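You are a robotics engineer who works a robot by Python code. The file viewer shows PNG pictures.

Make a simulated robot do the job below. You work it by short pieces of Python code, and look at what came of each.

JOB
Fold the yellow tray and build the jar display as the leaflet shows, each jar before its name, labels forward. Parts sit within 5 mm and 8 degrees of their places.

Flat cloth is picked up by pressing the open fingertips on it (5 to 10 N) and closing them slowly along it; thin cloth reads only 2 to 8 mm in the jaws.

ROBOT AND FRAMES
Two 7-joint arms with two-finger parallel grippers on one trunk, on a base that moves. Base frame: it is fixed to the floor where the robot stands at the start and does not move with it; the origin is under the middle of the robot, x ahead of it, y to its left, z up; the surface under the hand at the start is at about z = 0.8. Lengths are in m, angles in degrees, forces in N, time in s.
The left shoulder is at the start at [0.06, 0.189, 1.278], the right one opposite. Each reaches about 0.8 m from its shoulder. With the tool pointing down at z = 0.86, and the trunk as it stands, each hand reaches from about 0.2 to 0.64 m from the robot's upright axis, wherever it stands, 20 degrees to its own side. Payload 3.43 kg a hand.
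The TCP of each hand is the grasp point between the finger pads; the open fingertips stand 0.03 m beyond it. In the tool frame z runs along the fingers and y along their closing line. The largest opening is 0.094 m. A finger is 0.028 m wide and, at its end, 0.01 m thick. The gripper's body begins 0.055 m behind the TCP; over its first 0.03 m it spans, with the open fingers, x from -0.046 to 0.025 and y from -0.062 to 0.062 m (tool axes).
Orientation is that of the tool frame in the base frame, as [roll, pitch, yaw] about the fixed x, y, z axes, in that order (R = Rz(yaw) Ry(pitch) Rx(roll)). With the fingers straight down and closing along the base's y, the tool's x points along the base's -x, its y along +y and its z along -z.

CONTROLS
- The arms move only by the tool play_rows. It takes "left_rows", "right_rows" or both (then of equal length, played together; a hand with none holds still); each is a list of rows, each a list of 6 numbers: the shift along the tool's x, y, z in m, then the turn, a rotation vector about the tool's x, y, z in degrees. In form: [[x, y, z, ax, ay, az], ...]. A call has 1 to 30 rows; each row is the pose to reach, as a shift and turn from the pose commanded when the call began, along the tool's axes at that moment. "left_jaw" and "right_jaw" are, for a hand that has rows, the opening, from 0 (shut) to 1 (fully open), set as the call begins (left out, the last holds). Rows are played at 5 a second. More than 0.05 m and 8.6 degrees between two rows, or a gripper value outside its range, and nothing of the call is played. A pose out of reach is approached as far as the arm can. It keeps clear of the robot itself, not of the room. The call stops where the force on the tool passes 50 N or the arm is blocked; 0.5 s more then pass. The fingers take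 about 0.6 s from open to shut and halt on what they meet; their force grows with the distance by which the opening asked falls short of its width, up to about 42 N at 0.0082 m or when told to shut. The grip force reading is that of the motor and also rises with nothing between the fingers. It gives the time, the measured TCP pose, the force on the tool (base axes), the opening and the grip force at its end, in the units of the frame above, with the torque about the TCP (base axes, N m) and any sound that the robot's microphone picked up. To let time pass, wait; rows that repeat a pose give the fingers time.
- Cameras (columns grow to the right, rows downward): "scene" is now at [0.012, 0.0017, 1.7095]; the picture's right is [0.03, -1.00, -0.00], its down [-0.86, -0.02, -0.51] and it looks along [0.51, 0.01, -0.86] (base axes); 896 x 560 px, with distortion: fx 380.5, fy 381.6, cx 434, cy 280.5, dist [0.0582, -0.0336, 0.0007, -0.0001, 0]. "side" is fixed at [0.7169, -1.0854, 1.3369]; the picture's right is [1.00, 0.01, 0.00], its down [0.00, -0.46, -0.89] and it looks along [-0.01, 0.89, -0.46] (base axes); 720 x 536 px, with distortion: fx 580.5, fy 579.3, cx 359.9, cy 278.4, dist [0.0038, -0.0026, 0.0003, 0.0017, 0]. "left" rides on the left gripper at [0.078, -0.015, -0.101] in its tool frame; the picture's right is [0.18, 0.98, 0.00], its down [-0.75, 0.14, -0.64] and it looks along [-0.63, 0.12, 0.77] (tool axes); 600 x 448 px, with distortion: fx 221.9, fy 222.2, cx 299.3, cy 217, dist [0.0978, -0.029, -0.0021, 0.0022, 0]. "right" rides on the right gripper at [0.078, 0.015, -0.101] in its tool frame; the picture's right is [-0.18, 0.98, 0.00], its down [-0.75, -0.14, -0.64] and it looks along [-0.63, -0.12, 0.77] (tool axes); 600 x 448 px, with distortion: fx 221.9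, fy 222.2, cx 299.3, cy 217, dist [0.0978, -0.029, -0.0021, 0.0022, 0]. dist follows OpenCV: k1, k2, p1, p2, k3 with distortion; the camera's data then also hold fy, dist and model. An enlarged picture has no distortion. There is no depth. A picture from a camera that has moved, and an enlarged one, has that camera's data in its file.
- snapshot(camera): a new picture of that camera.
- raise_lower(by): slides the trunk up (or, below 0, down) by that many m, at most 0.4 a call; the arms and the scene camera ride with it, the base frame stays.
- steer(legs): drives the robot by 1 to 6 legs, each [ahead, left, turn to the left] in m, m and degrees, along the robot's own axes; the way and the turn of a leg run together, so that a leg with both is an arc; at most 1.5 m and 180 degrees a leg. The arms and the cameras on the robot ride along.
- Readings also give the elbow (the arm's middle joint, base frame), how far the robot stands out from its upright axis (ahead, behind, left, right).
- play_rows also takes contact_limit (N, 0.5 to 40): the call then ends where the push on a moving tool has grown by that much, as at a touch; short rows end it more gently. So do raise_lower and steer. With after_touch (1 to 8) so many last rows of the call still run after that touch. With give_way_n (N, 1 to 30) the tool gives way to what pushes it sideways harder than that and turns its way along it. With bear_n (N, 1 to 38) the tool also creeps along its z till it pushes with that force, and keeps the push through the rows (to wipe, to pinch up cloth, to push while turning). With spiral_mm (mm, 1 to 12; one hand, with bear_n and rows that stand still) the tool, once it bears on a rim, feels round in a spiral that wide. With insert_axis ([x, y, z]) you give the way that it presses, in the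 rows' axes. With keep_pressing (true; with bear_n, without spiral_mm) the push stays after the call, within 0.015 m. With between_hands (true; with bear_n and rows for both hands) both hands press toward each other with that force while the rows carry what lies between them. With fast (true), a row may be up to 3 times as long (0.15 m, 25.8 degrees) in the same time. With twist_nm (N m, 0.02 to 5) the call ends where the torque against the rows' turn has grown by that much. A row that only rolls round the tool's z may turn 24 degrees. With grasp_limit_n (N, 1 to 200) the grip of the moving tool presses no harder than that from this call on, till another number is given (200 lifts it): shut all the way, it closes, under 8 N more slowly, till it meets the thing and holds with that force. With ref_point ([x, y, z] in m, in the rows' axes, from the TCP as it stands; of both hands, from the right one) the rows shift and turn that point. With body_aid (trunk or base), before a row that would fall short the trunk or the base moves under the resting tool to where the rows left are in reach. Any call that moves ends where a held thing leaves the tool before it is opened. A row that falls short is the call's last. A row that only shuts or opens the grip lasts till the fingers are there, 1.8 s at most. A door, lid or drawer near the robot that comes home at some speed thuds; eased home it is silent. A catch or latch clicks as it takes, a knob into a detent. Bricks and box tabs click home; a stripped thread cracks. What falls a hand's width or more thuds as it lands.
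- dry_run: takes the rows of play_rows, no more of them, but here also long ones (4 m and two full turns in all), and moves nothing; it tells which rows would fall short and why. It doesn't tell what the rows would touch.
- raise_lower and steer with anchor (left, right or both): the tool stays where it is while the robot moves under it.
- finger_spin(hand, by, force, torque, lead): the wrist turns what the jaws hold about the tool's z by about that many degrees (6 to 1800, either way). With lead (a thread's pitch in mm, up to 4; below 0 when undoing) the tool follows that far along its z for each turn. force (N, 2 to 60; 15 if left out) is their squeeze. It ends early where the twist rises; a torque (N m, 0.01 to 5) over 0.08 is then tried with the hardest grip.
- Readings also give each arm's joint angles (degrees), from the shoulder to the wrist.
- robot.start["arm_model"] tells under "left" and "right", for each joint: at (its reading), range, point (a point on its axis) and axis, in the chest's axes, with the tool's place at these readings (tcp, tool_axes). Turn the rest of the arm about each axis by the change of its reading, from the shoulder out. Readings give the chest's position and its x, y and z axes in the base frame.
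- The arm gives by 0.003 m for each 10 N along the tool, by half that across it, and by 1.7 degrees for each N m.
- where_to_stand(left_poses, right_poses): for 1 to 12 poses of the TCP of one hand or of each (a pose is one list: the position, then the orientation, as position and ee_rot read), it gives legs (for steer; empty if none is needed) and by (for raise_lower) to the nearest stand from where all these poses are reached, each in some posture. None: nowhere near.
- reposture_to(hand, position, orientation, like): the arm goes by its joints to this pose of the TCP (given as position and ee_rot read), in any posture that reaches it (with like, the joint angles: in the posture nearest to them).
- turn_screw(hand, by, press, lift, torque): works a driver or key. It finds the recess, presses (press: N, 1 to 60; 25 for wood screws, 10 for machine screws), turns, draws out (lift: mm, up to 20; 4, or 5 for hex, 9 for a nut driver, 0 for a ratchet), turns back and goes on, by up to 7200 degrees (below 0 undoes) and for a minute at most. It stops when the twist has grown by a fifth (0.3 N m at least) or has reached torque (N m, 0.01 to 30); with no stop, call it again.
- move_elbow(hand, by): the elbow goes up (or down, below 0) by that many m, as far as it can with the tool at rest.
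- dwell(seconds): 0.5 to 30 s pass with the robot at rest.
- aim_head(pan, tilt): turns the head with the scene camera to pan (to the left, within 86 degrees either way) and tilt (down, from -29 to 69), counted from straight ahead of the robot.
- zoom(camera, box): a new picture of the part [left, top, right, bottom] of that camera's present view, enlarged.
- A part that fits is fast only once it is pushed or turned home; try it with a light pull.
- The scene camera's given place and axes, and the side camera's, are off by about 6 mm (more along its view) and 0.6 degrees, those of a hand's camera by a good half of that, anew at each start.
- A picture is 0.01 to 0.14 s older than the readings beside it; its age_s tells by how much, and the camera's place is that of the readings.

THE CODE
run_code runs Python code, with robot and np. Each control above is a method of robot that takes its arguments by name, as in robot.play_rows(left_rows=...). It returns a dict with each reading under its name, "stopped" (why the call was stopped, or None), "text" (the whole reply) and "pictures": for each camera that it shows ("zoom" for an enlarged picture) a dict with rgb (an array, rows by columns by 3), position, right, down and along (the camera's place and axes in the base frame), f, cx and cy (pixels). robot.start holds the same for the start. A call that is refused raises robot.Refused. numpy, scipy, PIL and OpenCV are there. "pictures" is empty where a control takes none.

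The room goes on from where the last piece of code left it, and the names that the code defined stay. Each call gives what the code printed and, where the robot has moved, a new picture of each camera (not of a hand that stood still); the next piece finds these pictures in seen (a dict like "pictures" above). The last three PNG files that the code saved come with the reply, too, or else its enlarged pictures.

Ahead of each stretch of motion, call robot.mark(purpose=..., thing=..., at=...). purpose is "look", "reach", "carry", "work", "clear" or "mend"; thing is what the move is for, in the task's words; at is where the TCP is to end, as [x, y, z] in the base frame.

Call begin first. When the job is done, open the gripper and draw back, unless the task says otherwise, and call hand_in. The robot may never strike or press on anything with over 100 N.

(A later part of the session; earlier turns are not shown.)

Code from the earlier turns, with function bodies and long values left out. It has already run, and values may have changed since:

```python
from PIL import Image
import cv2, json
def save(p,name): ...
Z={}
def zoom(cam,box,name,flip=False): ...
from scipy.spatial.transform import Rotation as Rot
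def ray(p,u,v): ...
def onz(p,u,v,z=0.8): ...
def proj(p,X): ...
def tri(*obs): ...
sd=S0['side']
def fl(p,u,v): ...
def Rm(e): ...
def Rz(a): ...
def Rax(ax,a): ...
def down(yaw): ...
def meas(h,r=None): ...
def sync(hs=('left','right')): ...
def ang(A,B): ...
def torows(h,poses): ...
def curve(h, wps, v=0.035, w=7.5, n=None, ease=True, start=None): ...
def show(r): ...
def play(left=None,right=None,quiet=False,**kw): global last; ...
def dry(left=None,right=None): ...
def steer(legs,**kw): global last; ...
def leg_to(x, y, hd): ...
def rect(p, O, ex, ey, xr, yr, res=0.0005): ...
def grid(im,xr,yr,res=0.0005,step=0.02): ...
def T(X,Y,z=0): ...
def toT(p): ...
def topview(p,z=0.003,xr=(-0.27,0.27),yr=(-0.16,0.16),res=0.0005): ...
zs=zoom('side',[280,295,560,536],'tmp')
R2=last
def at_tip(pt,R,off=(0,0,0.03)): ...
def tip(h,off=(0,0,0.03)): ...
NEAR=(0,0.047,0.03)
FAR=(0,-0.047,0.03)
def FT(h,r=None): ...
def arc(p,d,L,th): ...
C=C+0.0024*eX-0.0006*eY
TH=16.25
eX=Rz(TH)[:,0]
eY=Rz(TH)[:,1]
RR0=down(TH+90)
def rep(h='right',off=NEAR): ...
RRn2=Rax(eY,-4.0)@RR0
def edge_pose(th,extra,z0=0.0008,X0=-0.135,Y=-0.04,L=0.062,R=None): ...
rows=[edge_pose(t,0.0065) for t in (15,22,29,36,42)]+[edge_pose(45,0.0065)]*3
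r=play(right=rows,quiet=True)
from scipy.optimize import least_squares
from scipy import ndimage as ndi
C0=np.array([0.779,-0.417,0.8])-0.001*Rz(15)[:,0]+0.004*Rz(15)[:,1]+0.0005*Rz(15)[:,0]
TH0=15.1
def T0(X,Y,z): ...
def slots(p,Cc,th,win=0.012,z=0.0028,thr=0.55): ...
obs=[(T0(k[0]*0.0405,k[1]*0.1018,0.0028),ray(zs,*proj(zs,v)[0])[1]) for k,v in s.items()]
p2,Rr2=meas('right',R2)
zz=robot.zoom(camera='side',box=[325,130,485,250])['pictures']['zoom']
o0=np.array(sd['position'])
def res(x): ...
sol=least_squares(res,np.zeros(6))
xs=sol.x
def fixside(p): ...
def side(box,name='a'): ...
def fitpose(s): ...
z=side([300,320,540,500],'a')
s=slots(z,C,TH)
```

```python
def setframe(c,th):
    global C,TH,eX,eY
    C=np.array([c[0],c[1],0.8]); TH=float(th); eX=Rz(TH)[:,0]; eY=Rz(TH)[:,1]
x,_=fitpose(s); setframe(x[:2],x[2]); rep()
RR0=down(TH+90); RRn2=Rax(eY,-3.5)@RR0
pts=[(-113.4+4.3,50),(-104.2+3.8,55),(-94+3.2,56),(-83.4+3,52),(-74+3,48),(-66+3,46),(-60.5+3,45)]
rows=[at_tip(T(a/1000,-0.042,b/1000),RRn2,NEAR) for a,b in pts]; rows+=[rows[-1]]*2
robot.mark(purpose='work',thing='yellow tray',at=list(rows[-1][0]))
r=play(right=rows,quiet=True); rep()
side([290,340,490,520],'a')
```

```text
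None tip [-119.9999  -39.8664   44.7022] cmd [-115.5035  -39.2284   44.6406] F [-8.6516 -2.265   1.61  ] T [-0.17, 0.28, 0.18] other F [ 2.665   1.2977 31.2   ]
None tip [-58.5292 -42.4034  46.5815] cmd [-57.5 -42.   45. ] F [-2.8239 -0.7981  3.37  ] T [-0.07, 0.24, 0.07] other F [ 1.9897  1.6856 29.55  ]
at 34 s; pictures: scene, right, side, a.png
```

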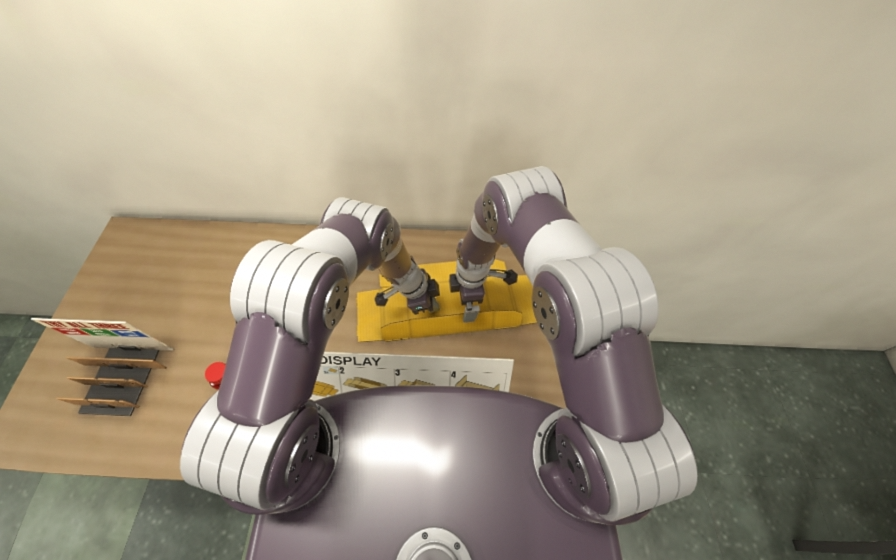

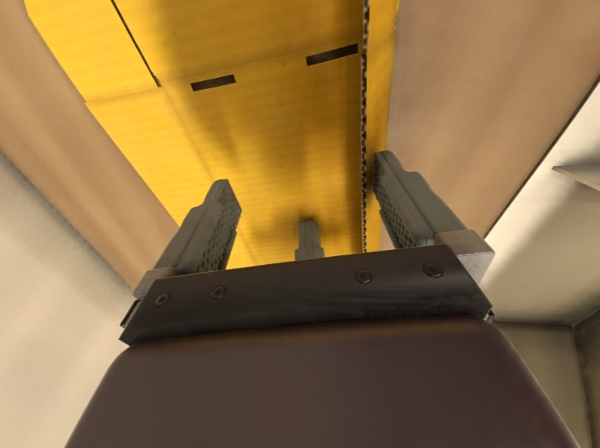

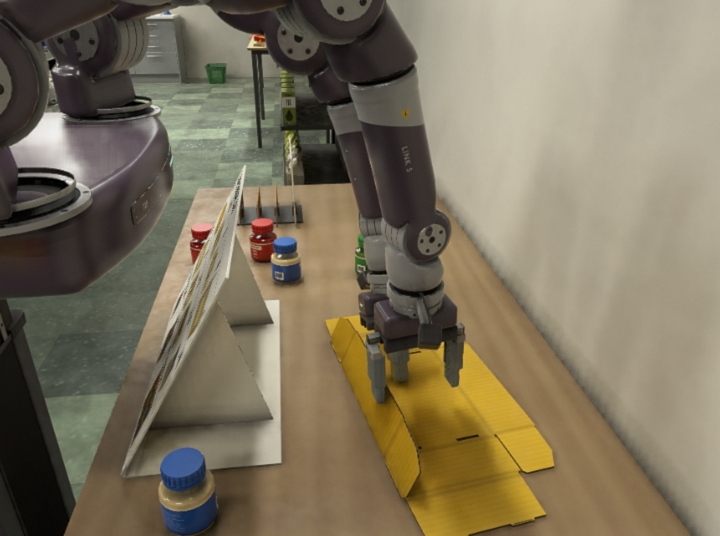

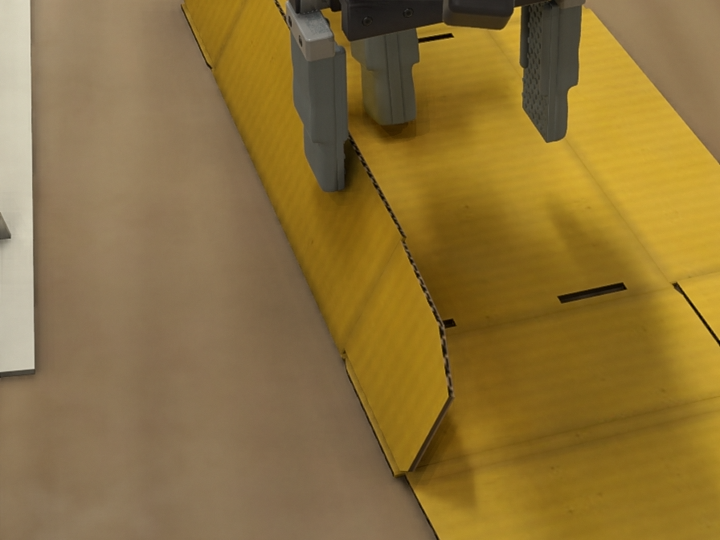

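```python
HZ=0.0014
def panels(a):
    # a: angles n,f (long walls), enl,enr,efl,efr (ears), l1,l2,l3,r1,r2,r3 (end chain); mid-plane outlines in the tray frame
    g=lambda k:np.radians(a.get(k,0)); out={}
    out['base']=np.array([[-.0765,-.109,HZ],[.0765,-.109,HZ],[.0765,.109,HZ],[-.0765,.109,HZ]])
    for w,sx in (('n',-1),('f',1)):
        t=g(w); h=np.array([sx*.0765,0,HZ]); d=np.array([sx*np.cos(t),0,np.sin(t)]); n=np.array([-sx*np.sin(t),0,np.cos(t)]); y=np.array([0,1.,0])
        out[w]=np.array([h-.1055*y,h+.1055*y,h+.1055*y+.0623*d,h-.1055*y+.0623*d])
        for e,sy in (('l',1),('r',-1)):
            u=g('e'+w+e); de=sy*y*np.cos(u)+n*np.sin(u); o=h+sy*.1055*y
            out['e'+w+e]=np.array([o+b*d+c*de for b,c in [(.003,0),(.003,.068),(.007,.072),(.045,.072),(.057,.047),(.0605,0)]])
    for e,sy in (('l',1),('r',-1)):
        o=np.array([0,sy*.109,HZ]); t=0; x=np.array([1.,0,0])
        for i,(Lk,w0,w1) in enumerate([(.064,.078,.078),(.0065,.074,.074),(.0595,.074,.0705)]):
            t+=g(e+str(i+1)); d=np.array([0,sy*np.cos(t),np.sin(t)]); o2=o+Lk*d
            out[e+str(i+1)]=np.array([o-w0*x,o+w0*x,o2+w1*x,o2-w1*x]); o=o2
    return out
def W(P): return C+np.atleast_2d(P)@Rz(TH).T
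def overlay(p,a,name='a',col=(255,0,0),keys=None):
    im=p['rgb'].copy()
    for k,P in panels(a).items():
        if keys and k not in keys: continue
        Pd=np.concatenate([np.linspace(P[i],P[(i+1)%len(P)],8) for i in range(len(P))])
        cv2.polylines(im,[np.round(proj(p,W(Pd))*8).astype(np.int32)],True,col,1,cv2.LINE_AA,3)
    Image.fromarray(im).save(name+'.png')
z112=Z['a']
rows=[at_tip(T(a/1000,-0.042,b/1000),RRn2,NEAR) for a,b in [(-64,47),(-76,50),(-88,51),(-94,51)]]
r=play(right=rows,quiet=True); rep()
z=side([290,300,490,520],'a'); s=slots(z,C,TH); print(s.keys(),fitpose(s) if len(s)>1 else '')
overlay(z112,dict(n=112),'b'); overlay(z,dict(n=90),'a')
```

```text
None tip [-91.4544 -41.4164  51.13  ] cmd [-94. -42.  51.] F [-1.8478 -0.8919 -1.3   ] T [-0.01, -0.02, 0.06] other F [ 0.5832  0.866  30.7   ]
dict_keys([(-1, -1), (1, -1)]) (array([ 0.783 , -0.411 , 17.2857]), array([-0.3, -0.1,  0.3,  0.1]))
at 36 s; pictures: scene, right, side, b.png, a.png
```

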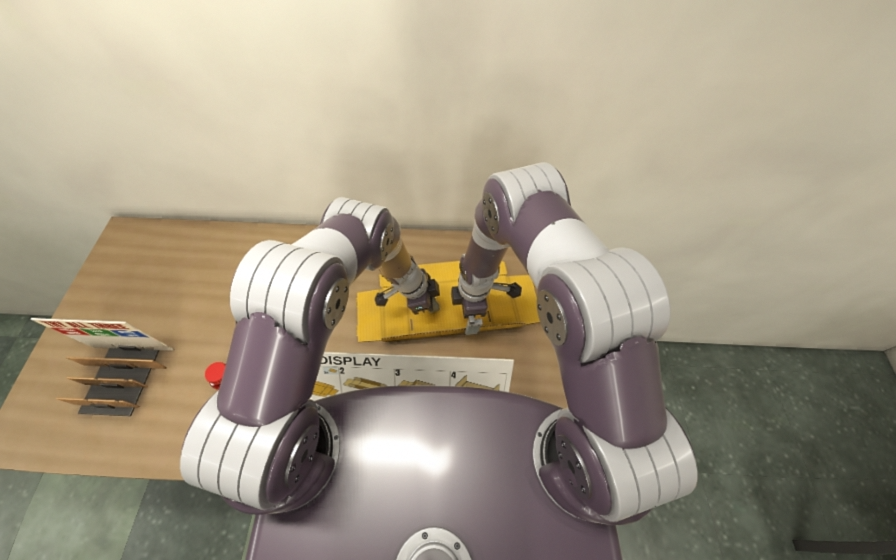

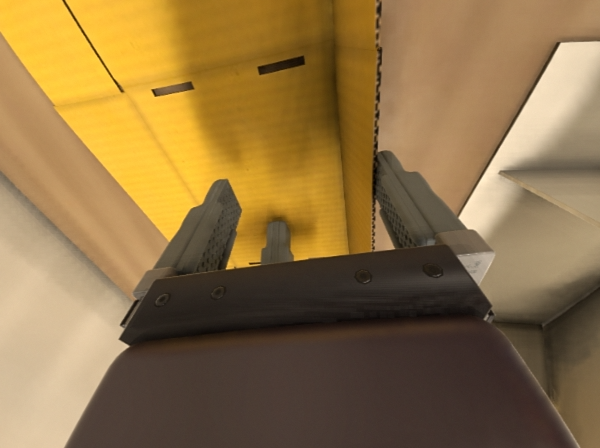

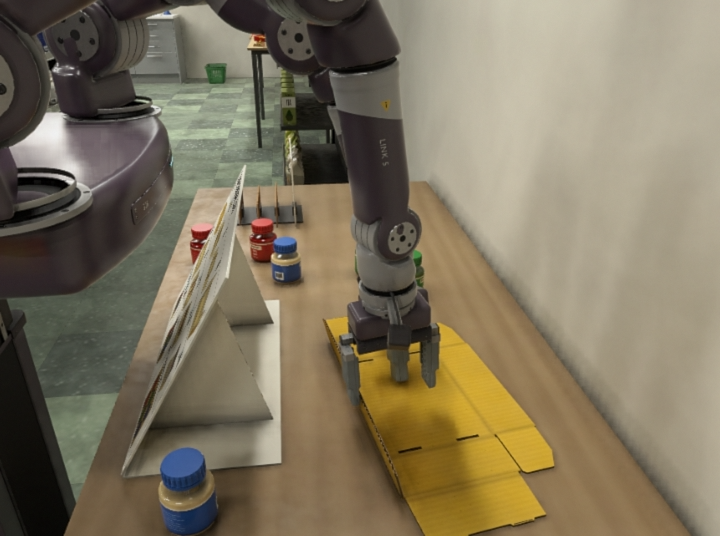

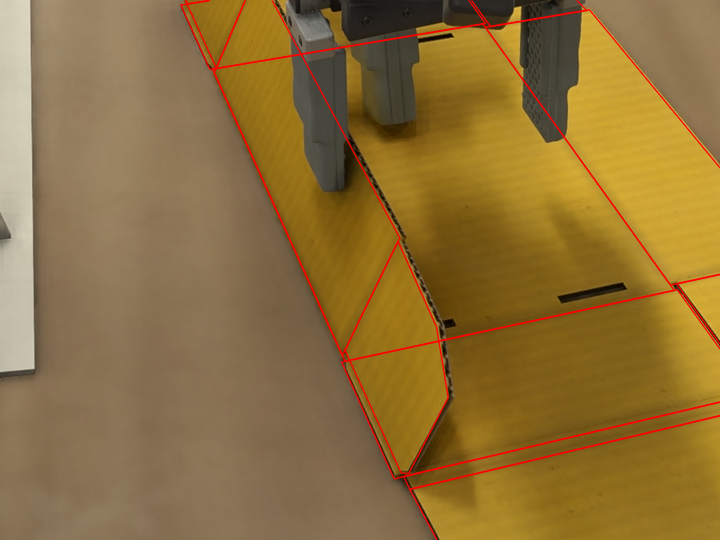

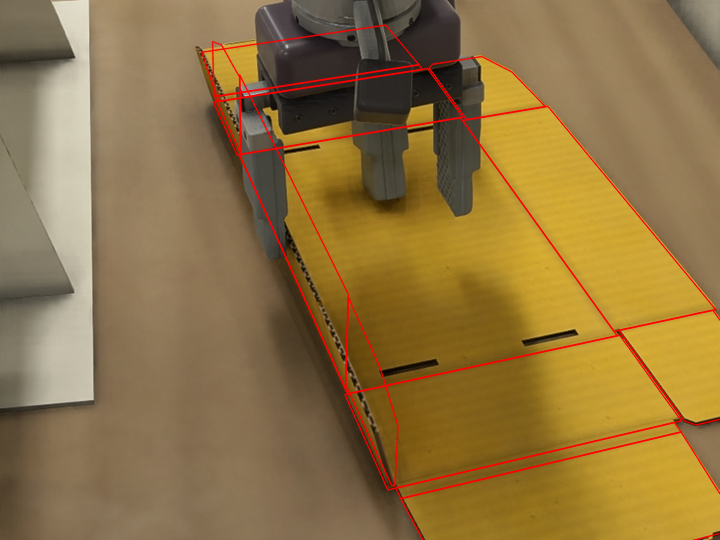

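```python
last=robot.dwell(seconds=1.5); rep(); print(last['text'])
zoom('right',[300,60,440,230],'a')
```

```text
None tip [-91.6066 -41.3083  51.2085] cmd [-94. -42.  51.] F [-0.749  -0.1862 -0.45  ] T [-0.01, -0.05, -0.01] other F [ 1.256   0.9082 29.94  ]
t: 37.2
left_position: [0.7662, -0.3673, 0.8348]
left_ee_rot: [179.2, 20.1, 105.0]
left_wrist_force: [0.6, 0.9, 29.9]
left_mean force: [0.93, 1.24, 29.94]
left_still pressing with: 30
left_ft_torque: [0.14, 0.03, -0.04]
left_opening: 0.0001
left_finger_force: 32.6
left_joint angles: [-14.8, 59.8, 47.3, 56.6, 67.1, 20.2, -133.6]
left_elbow: [0.6367, -0.2914, 1.2789]
right_position: [0.7513, -0.4646, 0.8841]
right_ee_rot: [-176.4, 0.3, -73.1]
right_wrist_force: [-0.7, -1.6, -0.3]
right_mean force: [-0.66, -0.4, -0.45]
right_ft_torque: [-0.01, -0.05, -0.01]
right_opening: 0.0942
right_finger_force: 0.1
right_joint angles: [-18.2, 49.5, 39.6, 81.3, -3.4, 6.0, -76.2]
right_elbow: [0.6712, -0.5053, 1.3504]
trunk travel left (down, up): [-0.85, 0.14]
robot x, y, heading: [0.3316, -0.4576, 8.9]
stands out: [0.492, 0.263, 0.269, 0.271]
chest position: [0.3305, -0.458, 1.2778]
chest axes: [[0.9872, 0.1594, 0.0003], [-0.1594, 0.9872, 0.0], [-0.0003, 0.0, 1.0]]
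head pan, tilt: [1.5, 59.6]
at 37 s; pictures: scene, side, a.png
```

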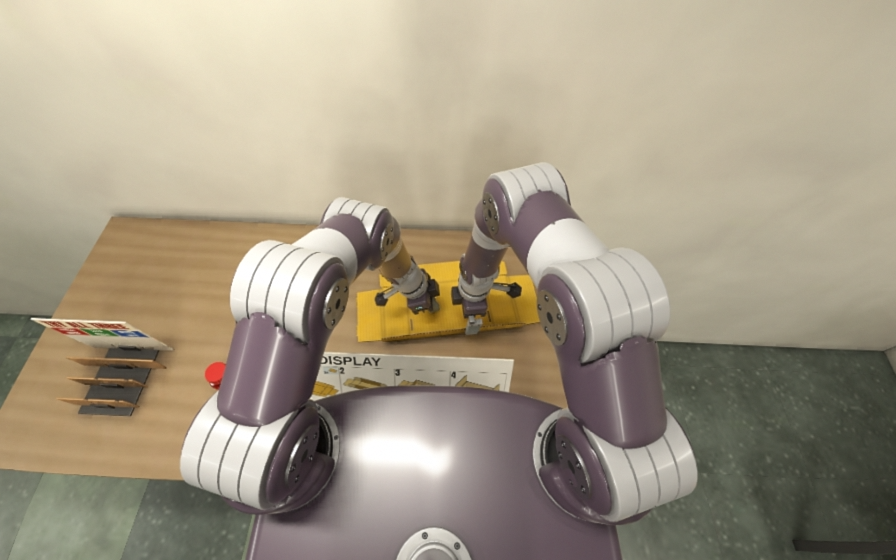

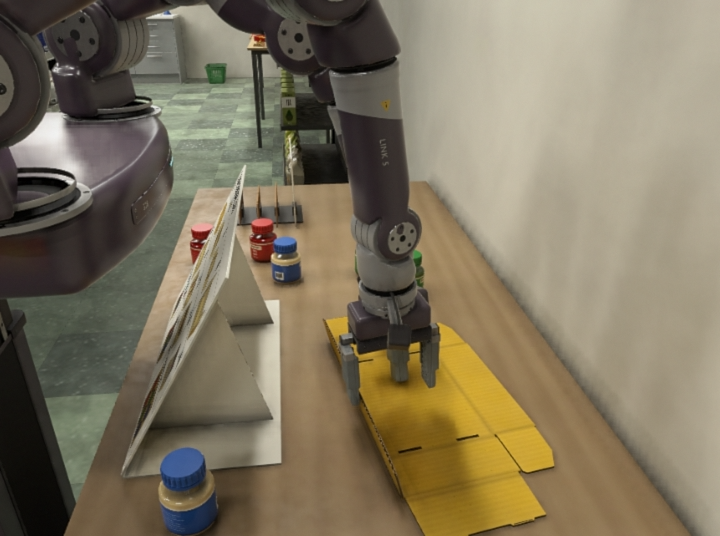

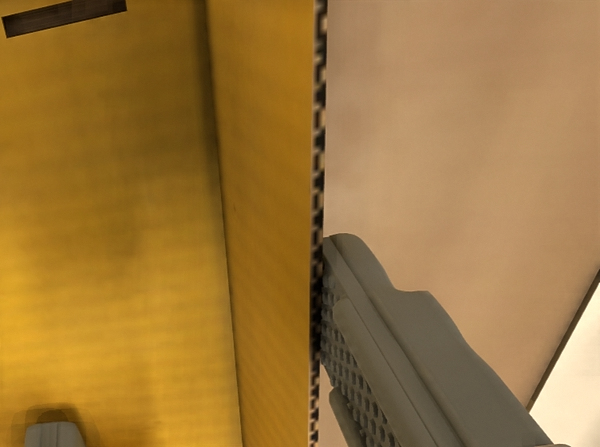

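```python
def face_pt(th,r,sx=-1):
    t=np.radians(th); return (sx*(76.5+r*np.cos(t)+1.4*np.sin(t)),1.4+r*np.sin(t)-1.4*np.cos(t))
pts=[(-80,51)]+[face_pt(t,50) for t in (100,115,128,138,143)]
rows=[at_tip(T((a+1)/1000,-0.042,(b-0.7)/1000),RRn2,NEAR) for a,b in pts]; rows+=[rows[-1]]*2
robot.mark(purpose='work',thing='yellow tray',at=list(rows[-1][0]))
r=play(right=rows,quiet=True); rep()
z=side([290,300,490,520],'b'); overlay(z,dict(n=143),'b')
pts=[face_pt(t,r_) for t,r_ in ((135,51),(120,52),(105,54),(92,55))]+[(-85,57),(-88,58)]
rows=[at_tip(T(a/1000,-0.042,b/1000),RRn2,NEAR) for a,b in pts]
r=play(right=rows,quiet=True); rep()
z=side([290,300,490,520],'a'); overlay(z,dict(n=90),'a')
```

```text
None tip [-39.525  -41.4937  32.6384] cmd [-36.4108 -42.      31.9088] F [-8.5974  1.4146  7.7   ] T [-0.12, 0.56, -0.08] other F [ 2.5516  0.9664 28.87  ]
None tip [-86.206  -42.6437  55.3869] cmd [-88. -42.  58.] F [-0.7278  0.0167  0.8   ] T [0.02, 0.02, 0.0] other F [ 1.4065  0.8196 29.3   ]
at 41 s; pictures: scene, right, side, b.png, a.png
```

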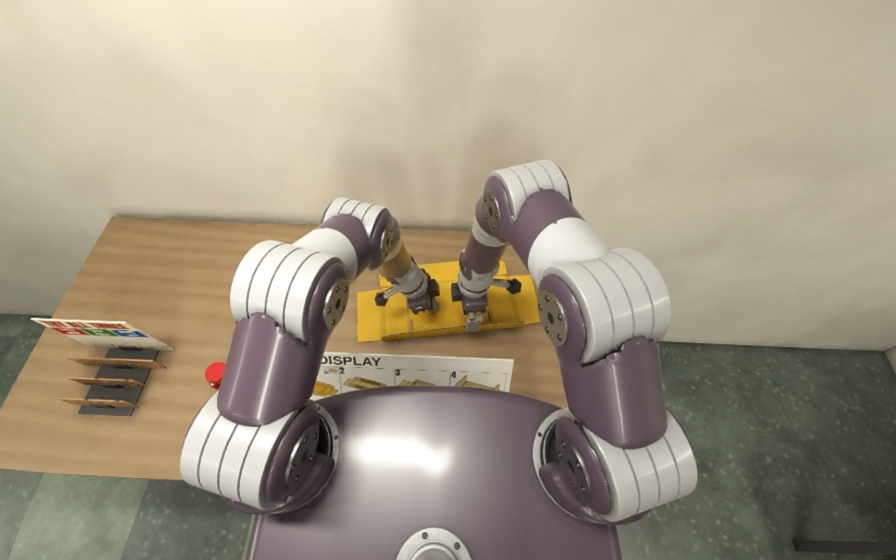

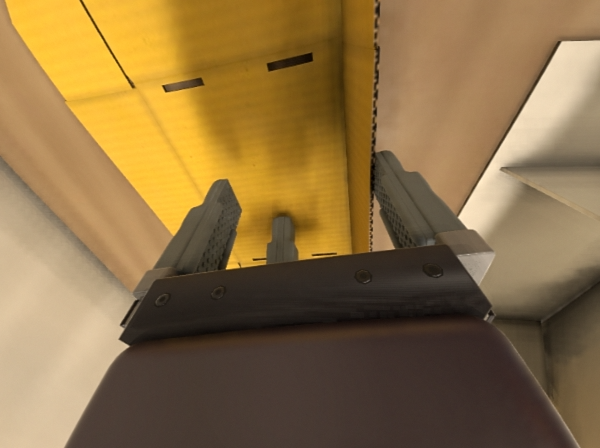

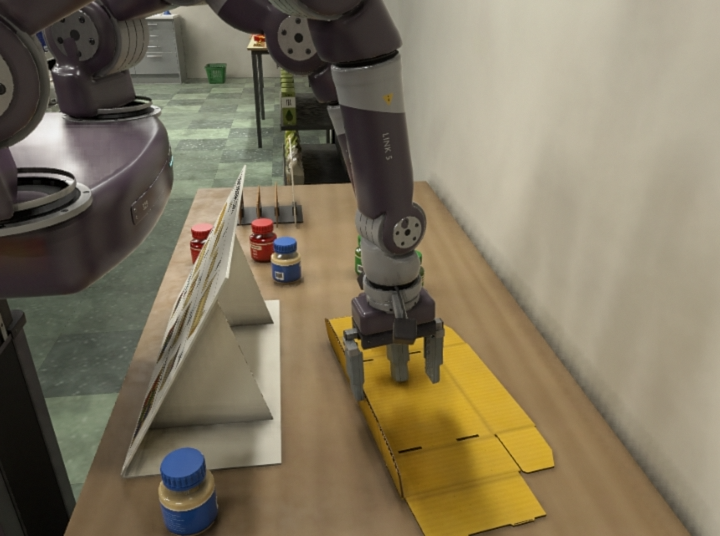

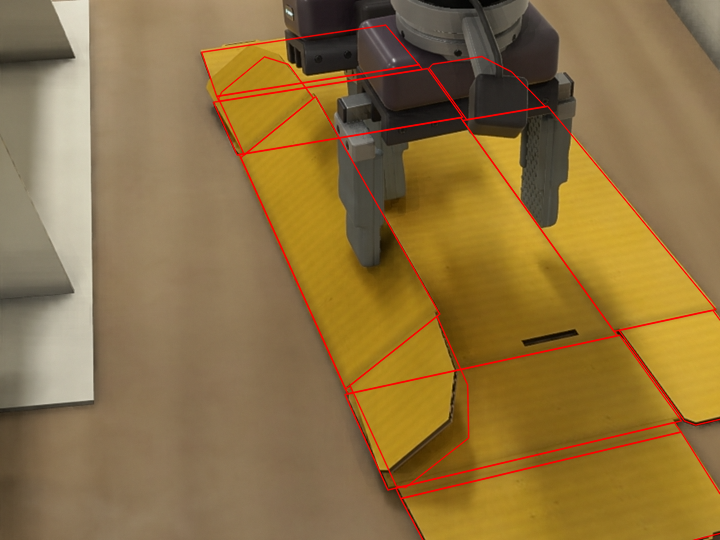

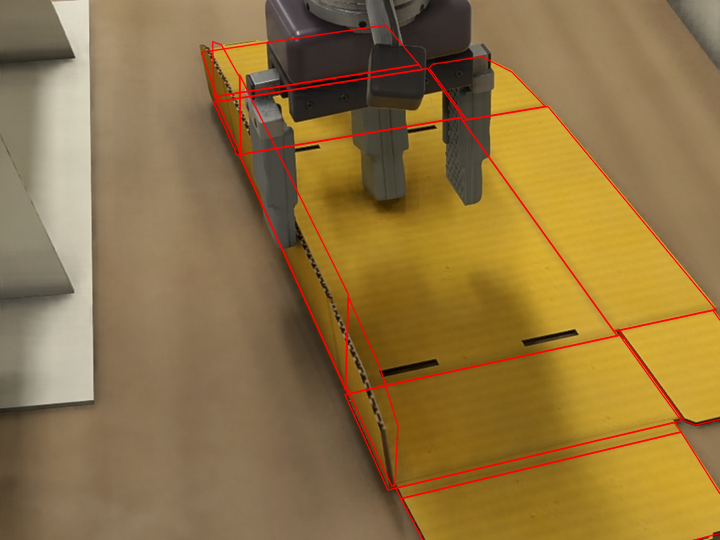

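```python
last=robot.dwell(seconds=2); rep()
zoom('right',[300,60,440,230],'a')
z=side([330,380,450,520],'b'); overlay(z,dict(n=82),'b',keys=['n','enr'])
```

```text
None tip [-86.1677 -42.6737  55.3656] cmd [-88. -42.  58.] F [-0.7225  0.0674 -0.32  ] T [-0.04, 0.01, 0.0] other F [ 1.2268  1.2524 29.91  ]
at 43 s; pictures: scene, side, a.png, b.png
```

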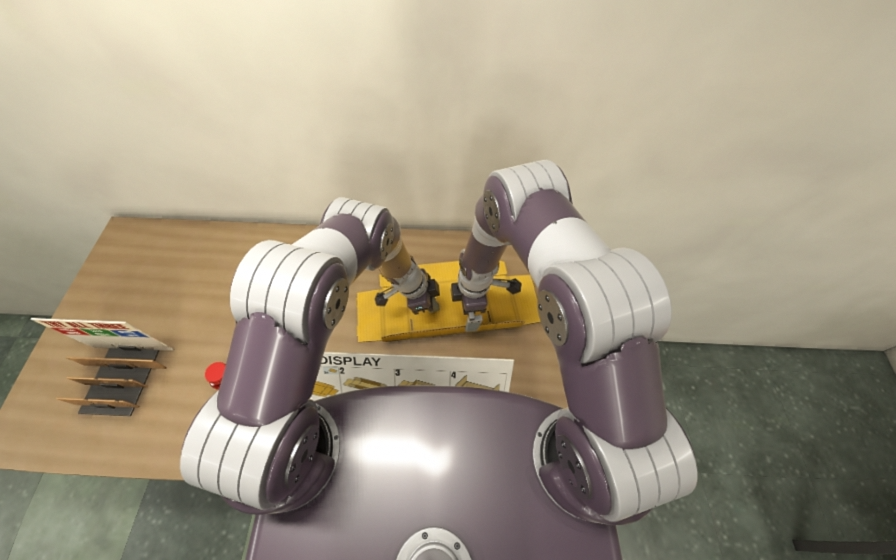

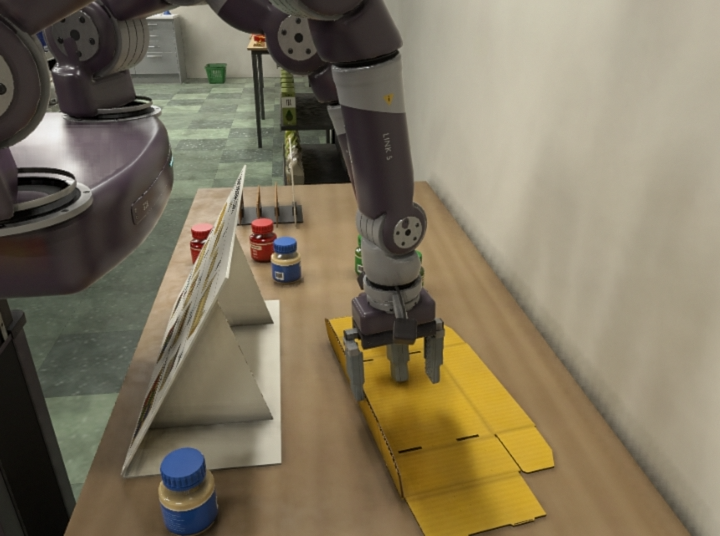

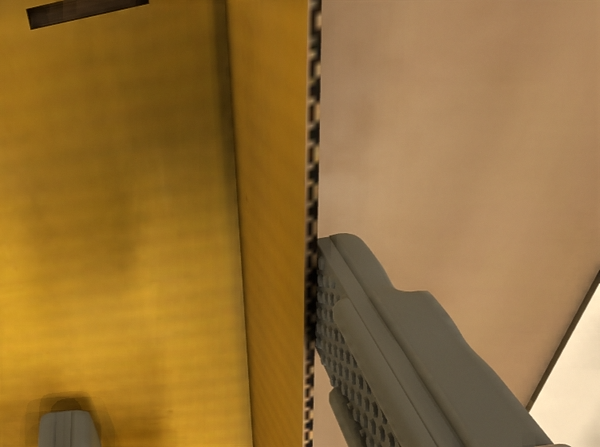

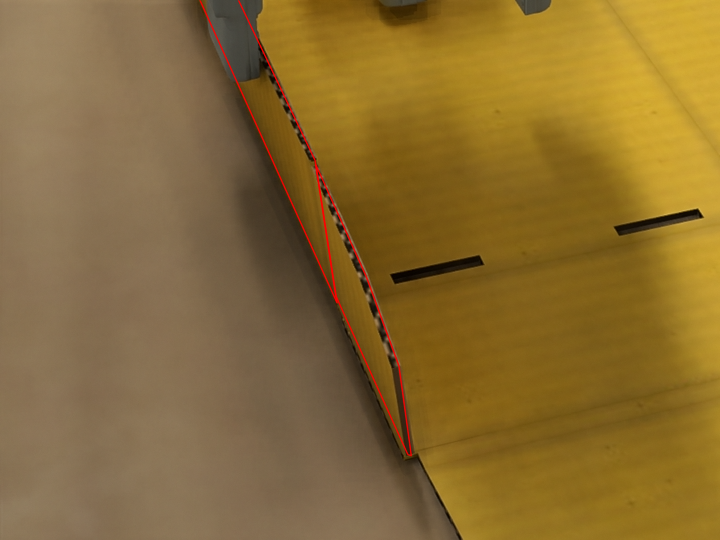

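```python
RRf=Rax(eY,3.5)@RR0
wps=[at_tip(T(-0.104,-0.042,0.058),RRn2,NEAR),at_tip(T(-0.118,-0.042,0.066),RRn2,NEAR),at_tip(T(-0.105,-0.042,0.085),RRn2,NEAR),
     at_tip(T(0.10,-0.042,0.07),RRf,FAR),at_tip(T(0.143,-0.042,0.02),RRf,FAR),at_tip(T(0.143,-0.042,0.003),RRf,FAR)]
Rp=[at_tip(T(-0.096,-0.042,0.058),RRn2,NEAR)]+wps[:3]+curve('right',wps[3:],start=wps[2],v=0.035)
Rp+=[Rp[-1]]
dry(right=Rp)
robot.mark(purpose='reach',thing='yellow tray',at=list(Rp[-1][0]))
r=play(right=Rp,quiet=True); rep('right',FAR); print(r['right_joint angles'],r['chest position'])
z=side([290,300,560,520],'a'); overlay(z,dict(n=65),'a',keys=['n','enr','enl']); s=slots(z,C,TH); print(s.keys(),fitpose(s) if len(s)>1 else '')
side([450,370,530,430],'b')
```

```text
every row is in reach
None tip [146.5298 -40.2488   0.6081] cmd [143. -42.   3.] F [-0.0593 -0.191   0.5   ] T [0.0, -0.03, 0.01] other F [ 0.3431  1.7783 30.5   ]
[-15.1, 96.7, 4.8, 30.3, 0.7, 51.8, -83.5] [0.3314, -0.4584, 1.2775]
dict_keys([(-1, -1), (-1, 1), (1, -1)]) (array([ 0.7834, -0.411 , 17.2895]), array([ 0.1, -0. , -0.1,  0.1,  0. , -0.1]))
at 46 s; pictures: scene, right, side, a.png, b.png
```

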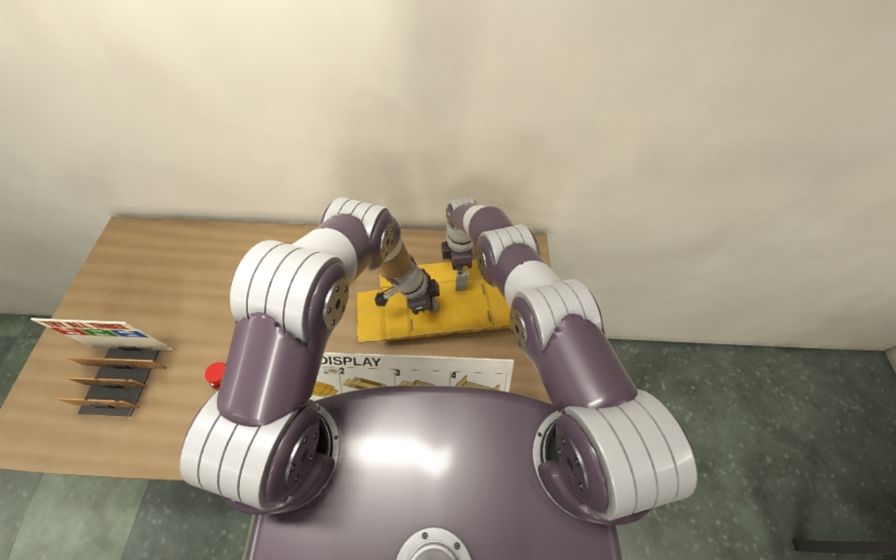

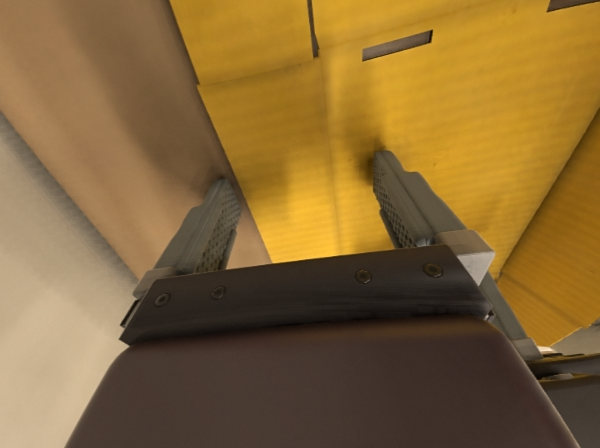

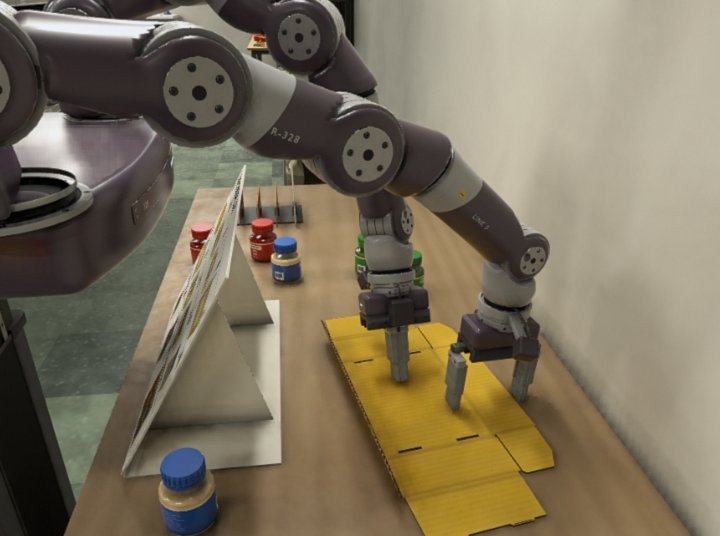

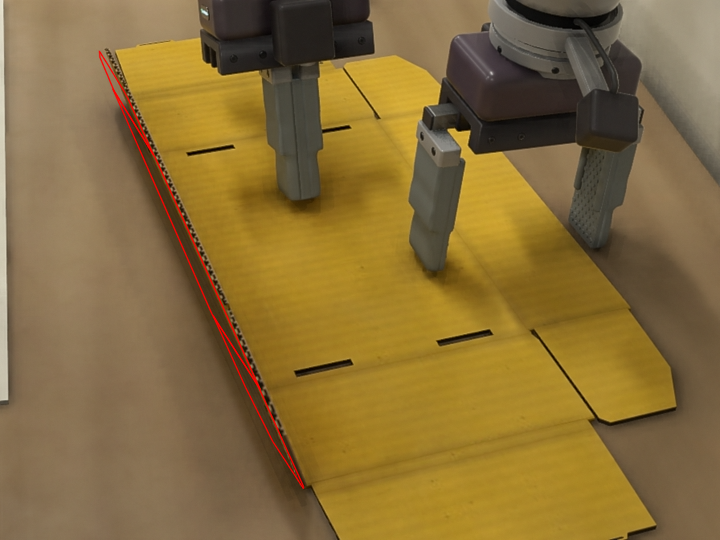

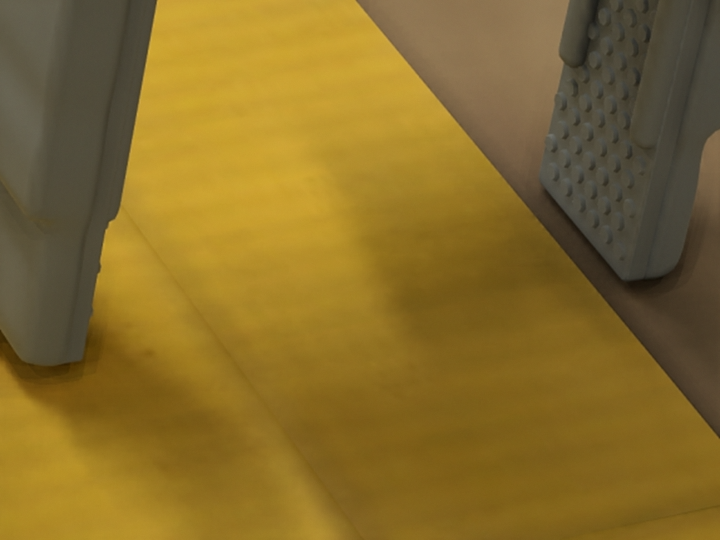

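```python
def far_pose(X,z,Y=-0.042,R=None): return at_tip(T(X/1000,Y,z/1000),RRf if R is None else R,FAR)
rows=[far_pose(139,3.0),far_pose(135,2.8),far_pose(132,2.8)]+[far_pose(131,2.8)]*3
robot.mark(purpose='work',thing='yellow tray',at=list(rows[-1][0]))
r=play(right=rows,quiet=True); rep('right',FAR); print(r['right_ee_rot'])
side([470,360,550,420],'b')
```

```text
None tip [139.4564 -40.9922   3.4989] cmd [131.  -42.    2.8] F [ 9.9066 -1.2454  0.01  ] T [0.06, -0.29, -0.06] other F [-2.2973  1.4363 31.21  ]
[177.4, 0.1, -72.8]
at 47 s; pictures: scene, right, side, b.png
```

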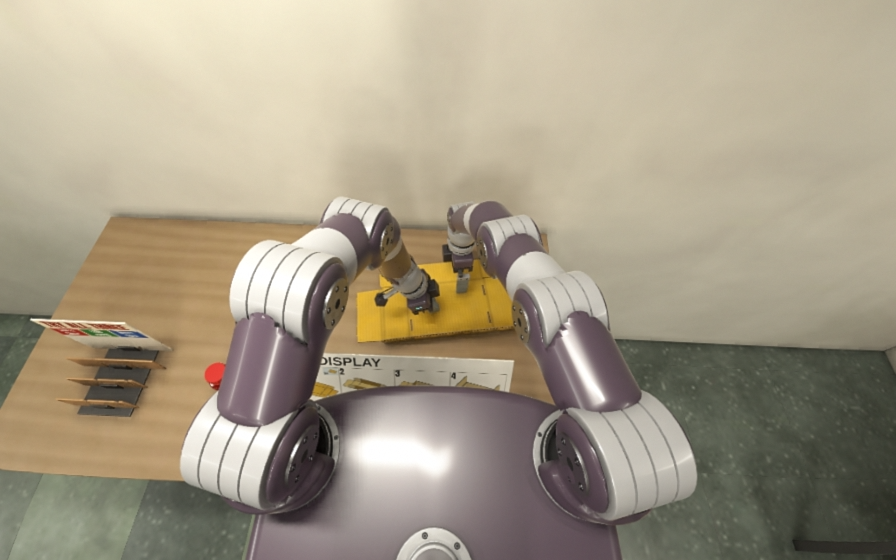

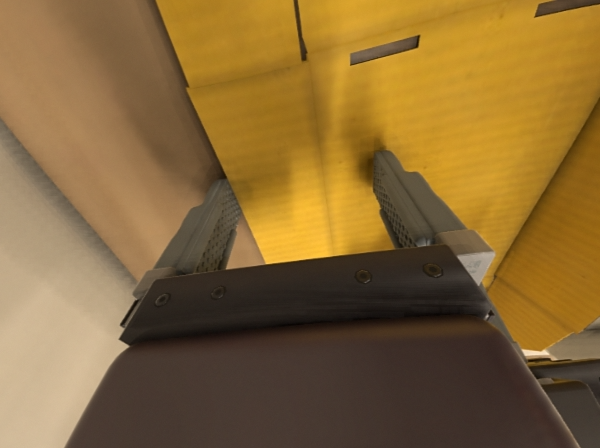

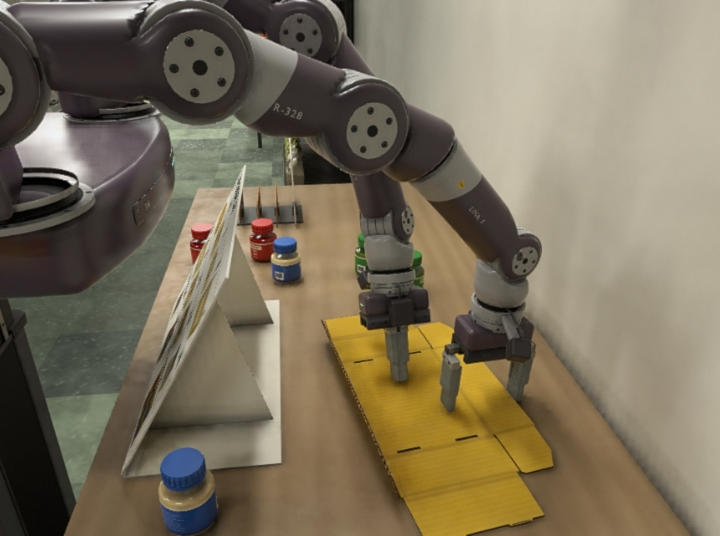

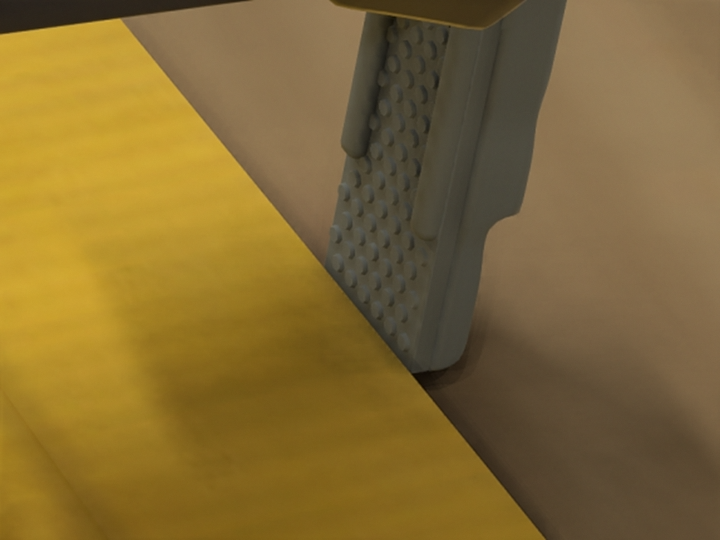

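```python
z=side([495,380,540,414],'a')
p,R=meas('right')
im=z['rgb'].copy()
for zz_,col in ((0.0028,(255,0,0)),(0.0,(0,0,255))):
    cv2.polylines(im,[np.round(proj(z,W([[0.1388,y,zz_] for y in (-0.09,-0.01)]))*8).astype(np.int32)],False,col,1,cv2.LINE_AA,3)
for xx in (-0.013,0.013): cv2.circle(im,tuple(np.round(proj(z,p+R@np.array([xx,-0.0478,0.03]))[0]).astype(int)),3,(0,255,0),1)
Image.fromarray(im).save('a.png')
zoom('right',[190,150,270,230],'b')
z=side([500,410,570,480],'c'); overlay(z,{},'c',keys=['f','efr'])
```

```text
at 47 s; pictures: a.png, b.png, c.png
```

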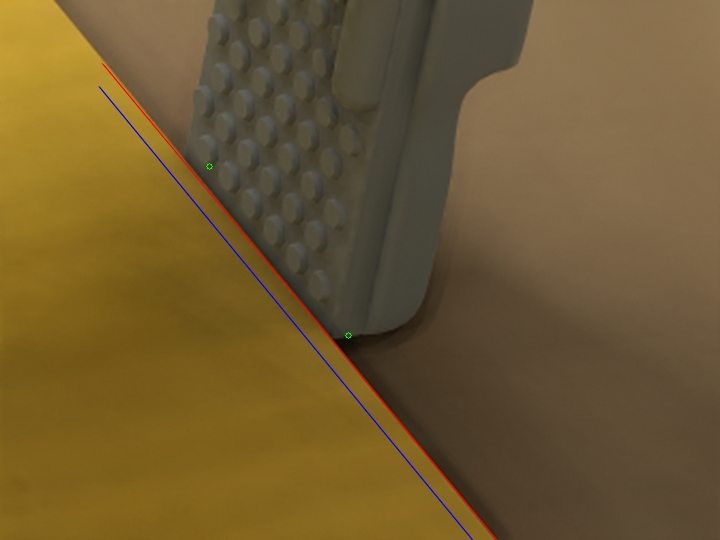

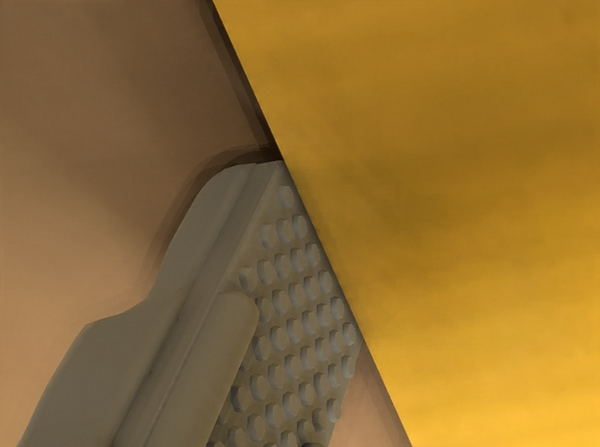

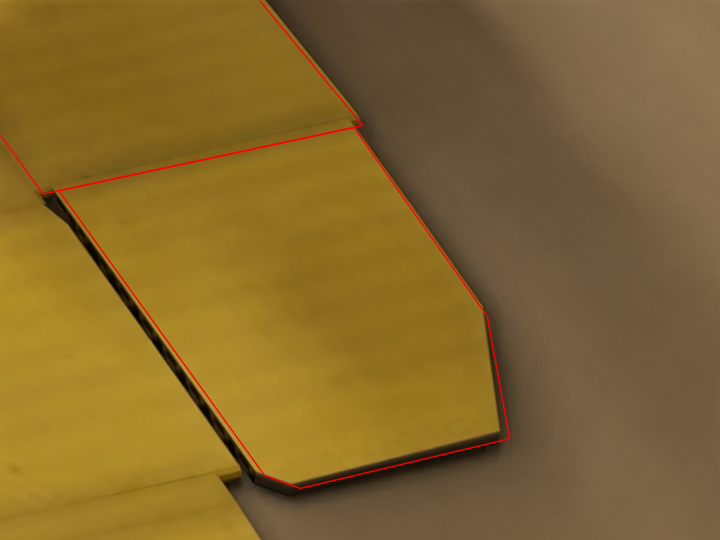

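```python
robot.mark(purpose='mend',thing='yellow tray',at=list(far_pose(131,0)[0]))
rows=[far_pose(137,2.5),far_pose(140,1.0),far_pose(139.5,-0.2),far_pose(136,-0.4),far_pose(132.5,-0.4)]+[far_pose(131,-0.3)]*3
r=play(right=rows,quiet=True); rep('right',FAR); print(r['right_ee_rot'])
z=side([495,380,540,414],'a')
```

```text
None tip [140.6811 -42.0262   0.1989] cmd [131.  -42.   -0.3] F [ 7.6543 -0.0011  1.76  ] T [0.07, -0.33, 0.01] other F [-1.4985  1.8164 31.25  ]
[177.4, 0.1, -72.7]
at 49 s; pictures: scene, right, side, a.png
```

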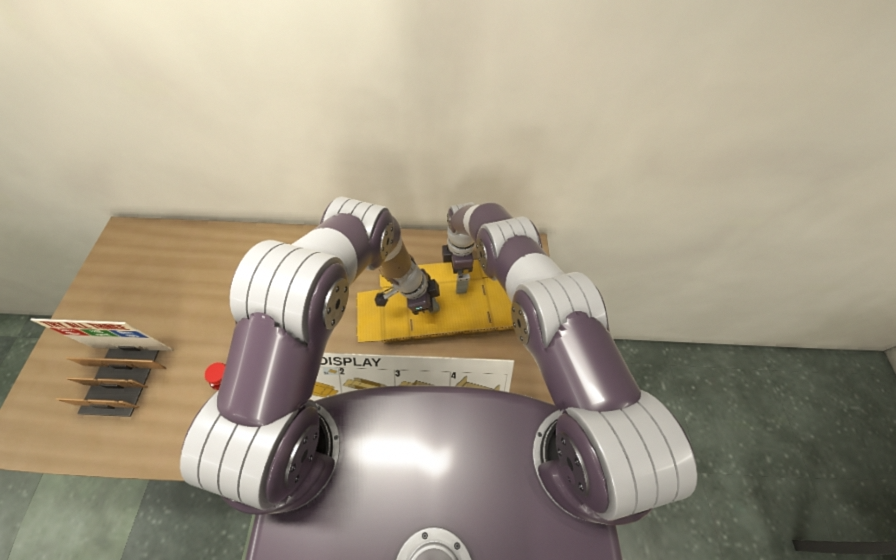

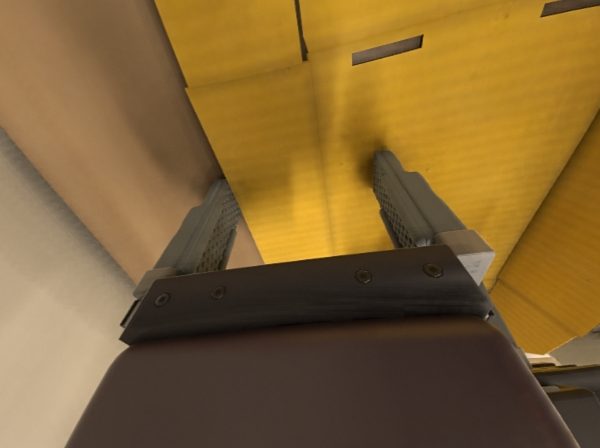

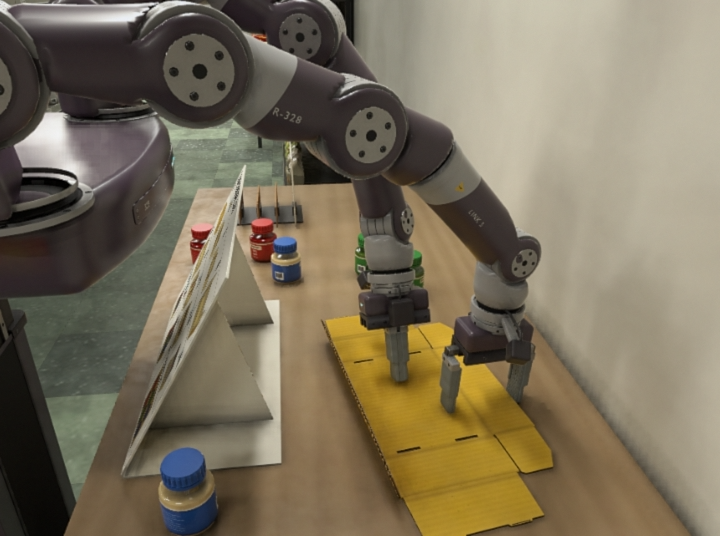

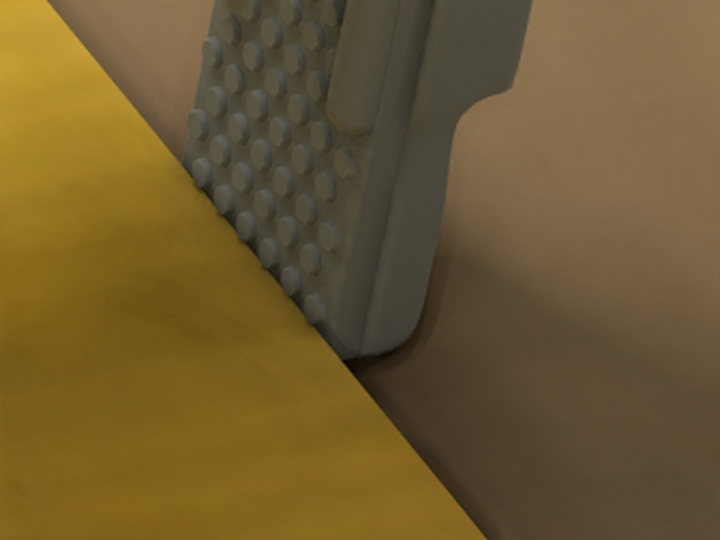

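```python
def arcf(th): t=np.radians(th); return (138.8-62.3*(1-np.cos(t)),0.2+62.3*np.sin(t))
rows=[far_pose(arcf(t)[0]-o,arcf(t)[1]) for t,o in ((0,9.3),(2,9.8),(6,10),(12,10.3),(19,10.5),(27,10.7),(35,10.7),(44,10.5))]
robot.mark(purpose='work',thing='yellow tray',at=list(rows[-1][0]))
r=play(right=rows,quiet=True); rep('right',FAR)
z=side([380,300,580,480],'a'); overlay(z,dict(f=44),'a',keys=['f','efr','efl','base'])
```

```text
None tip [118.3882 -41.8789  45.6382] cmd [110.8149 -42.      43.4772] F [ 8.2461 -1.096   3.9   ] T [0.1, -0.46, -0.16] other F [-3.6947  1.2526 30.4   ]
at 51 s; pictures: scene, right, side, a.png
```

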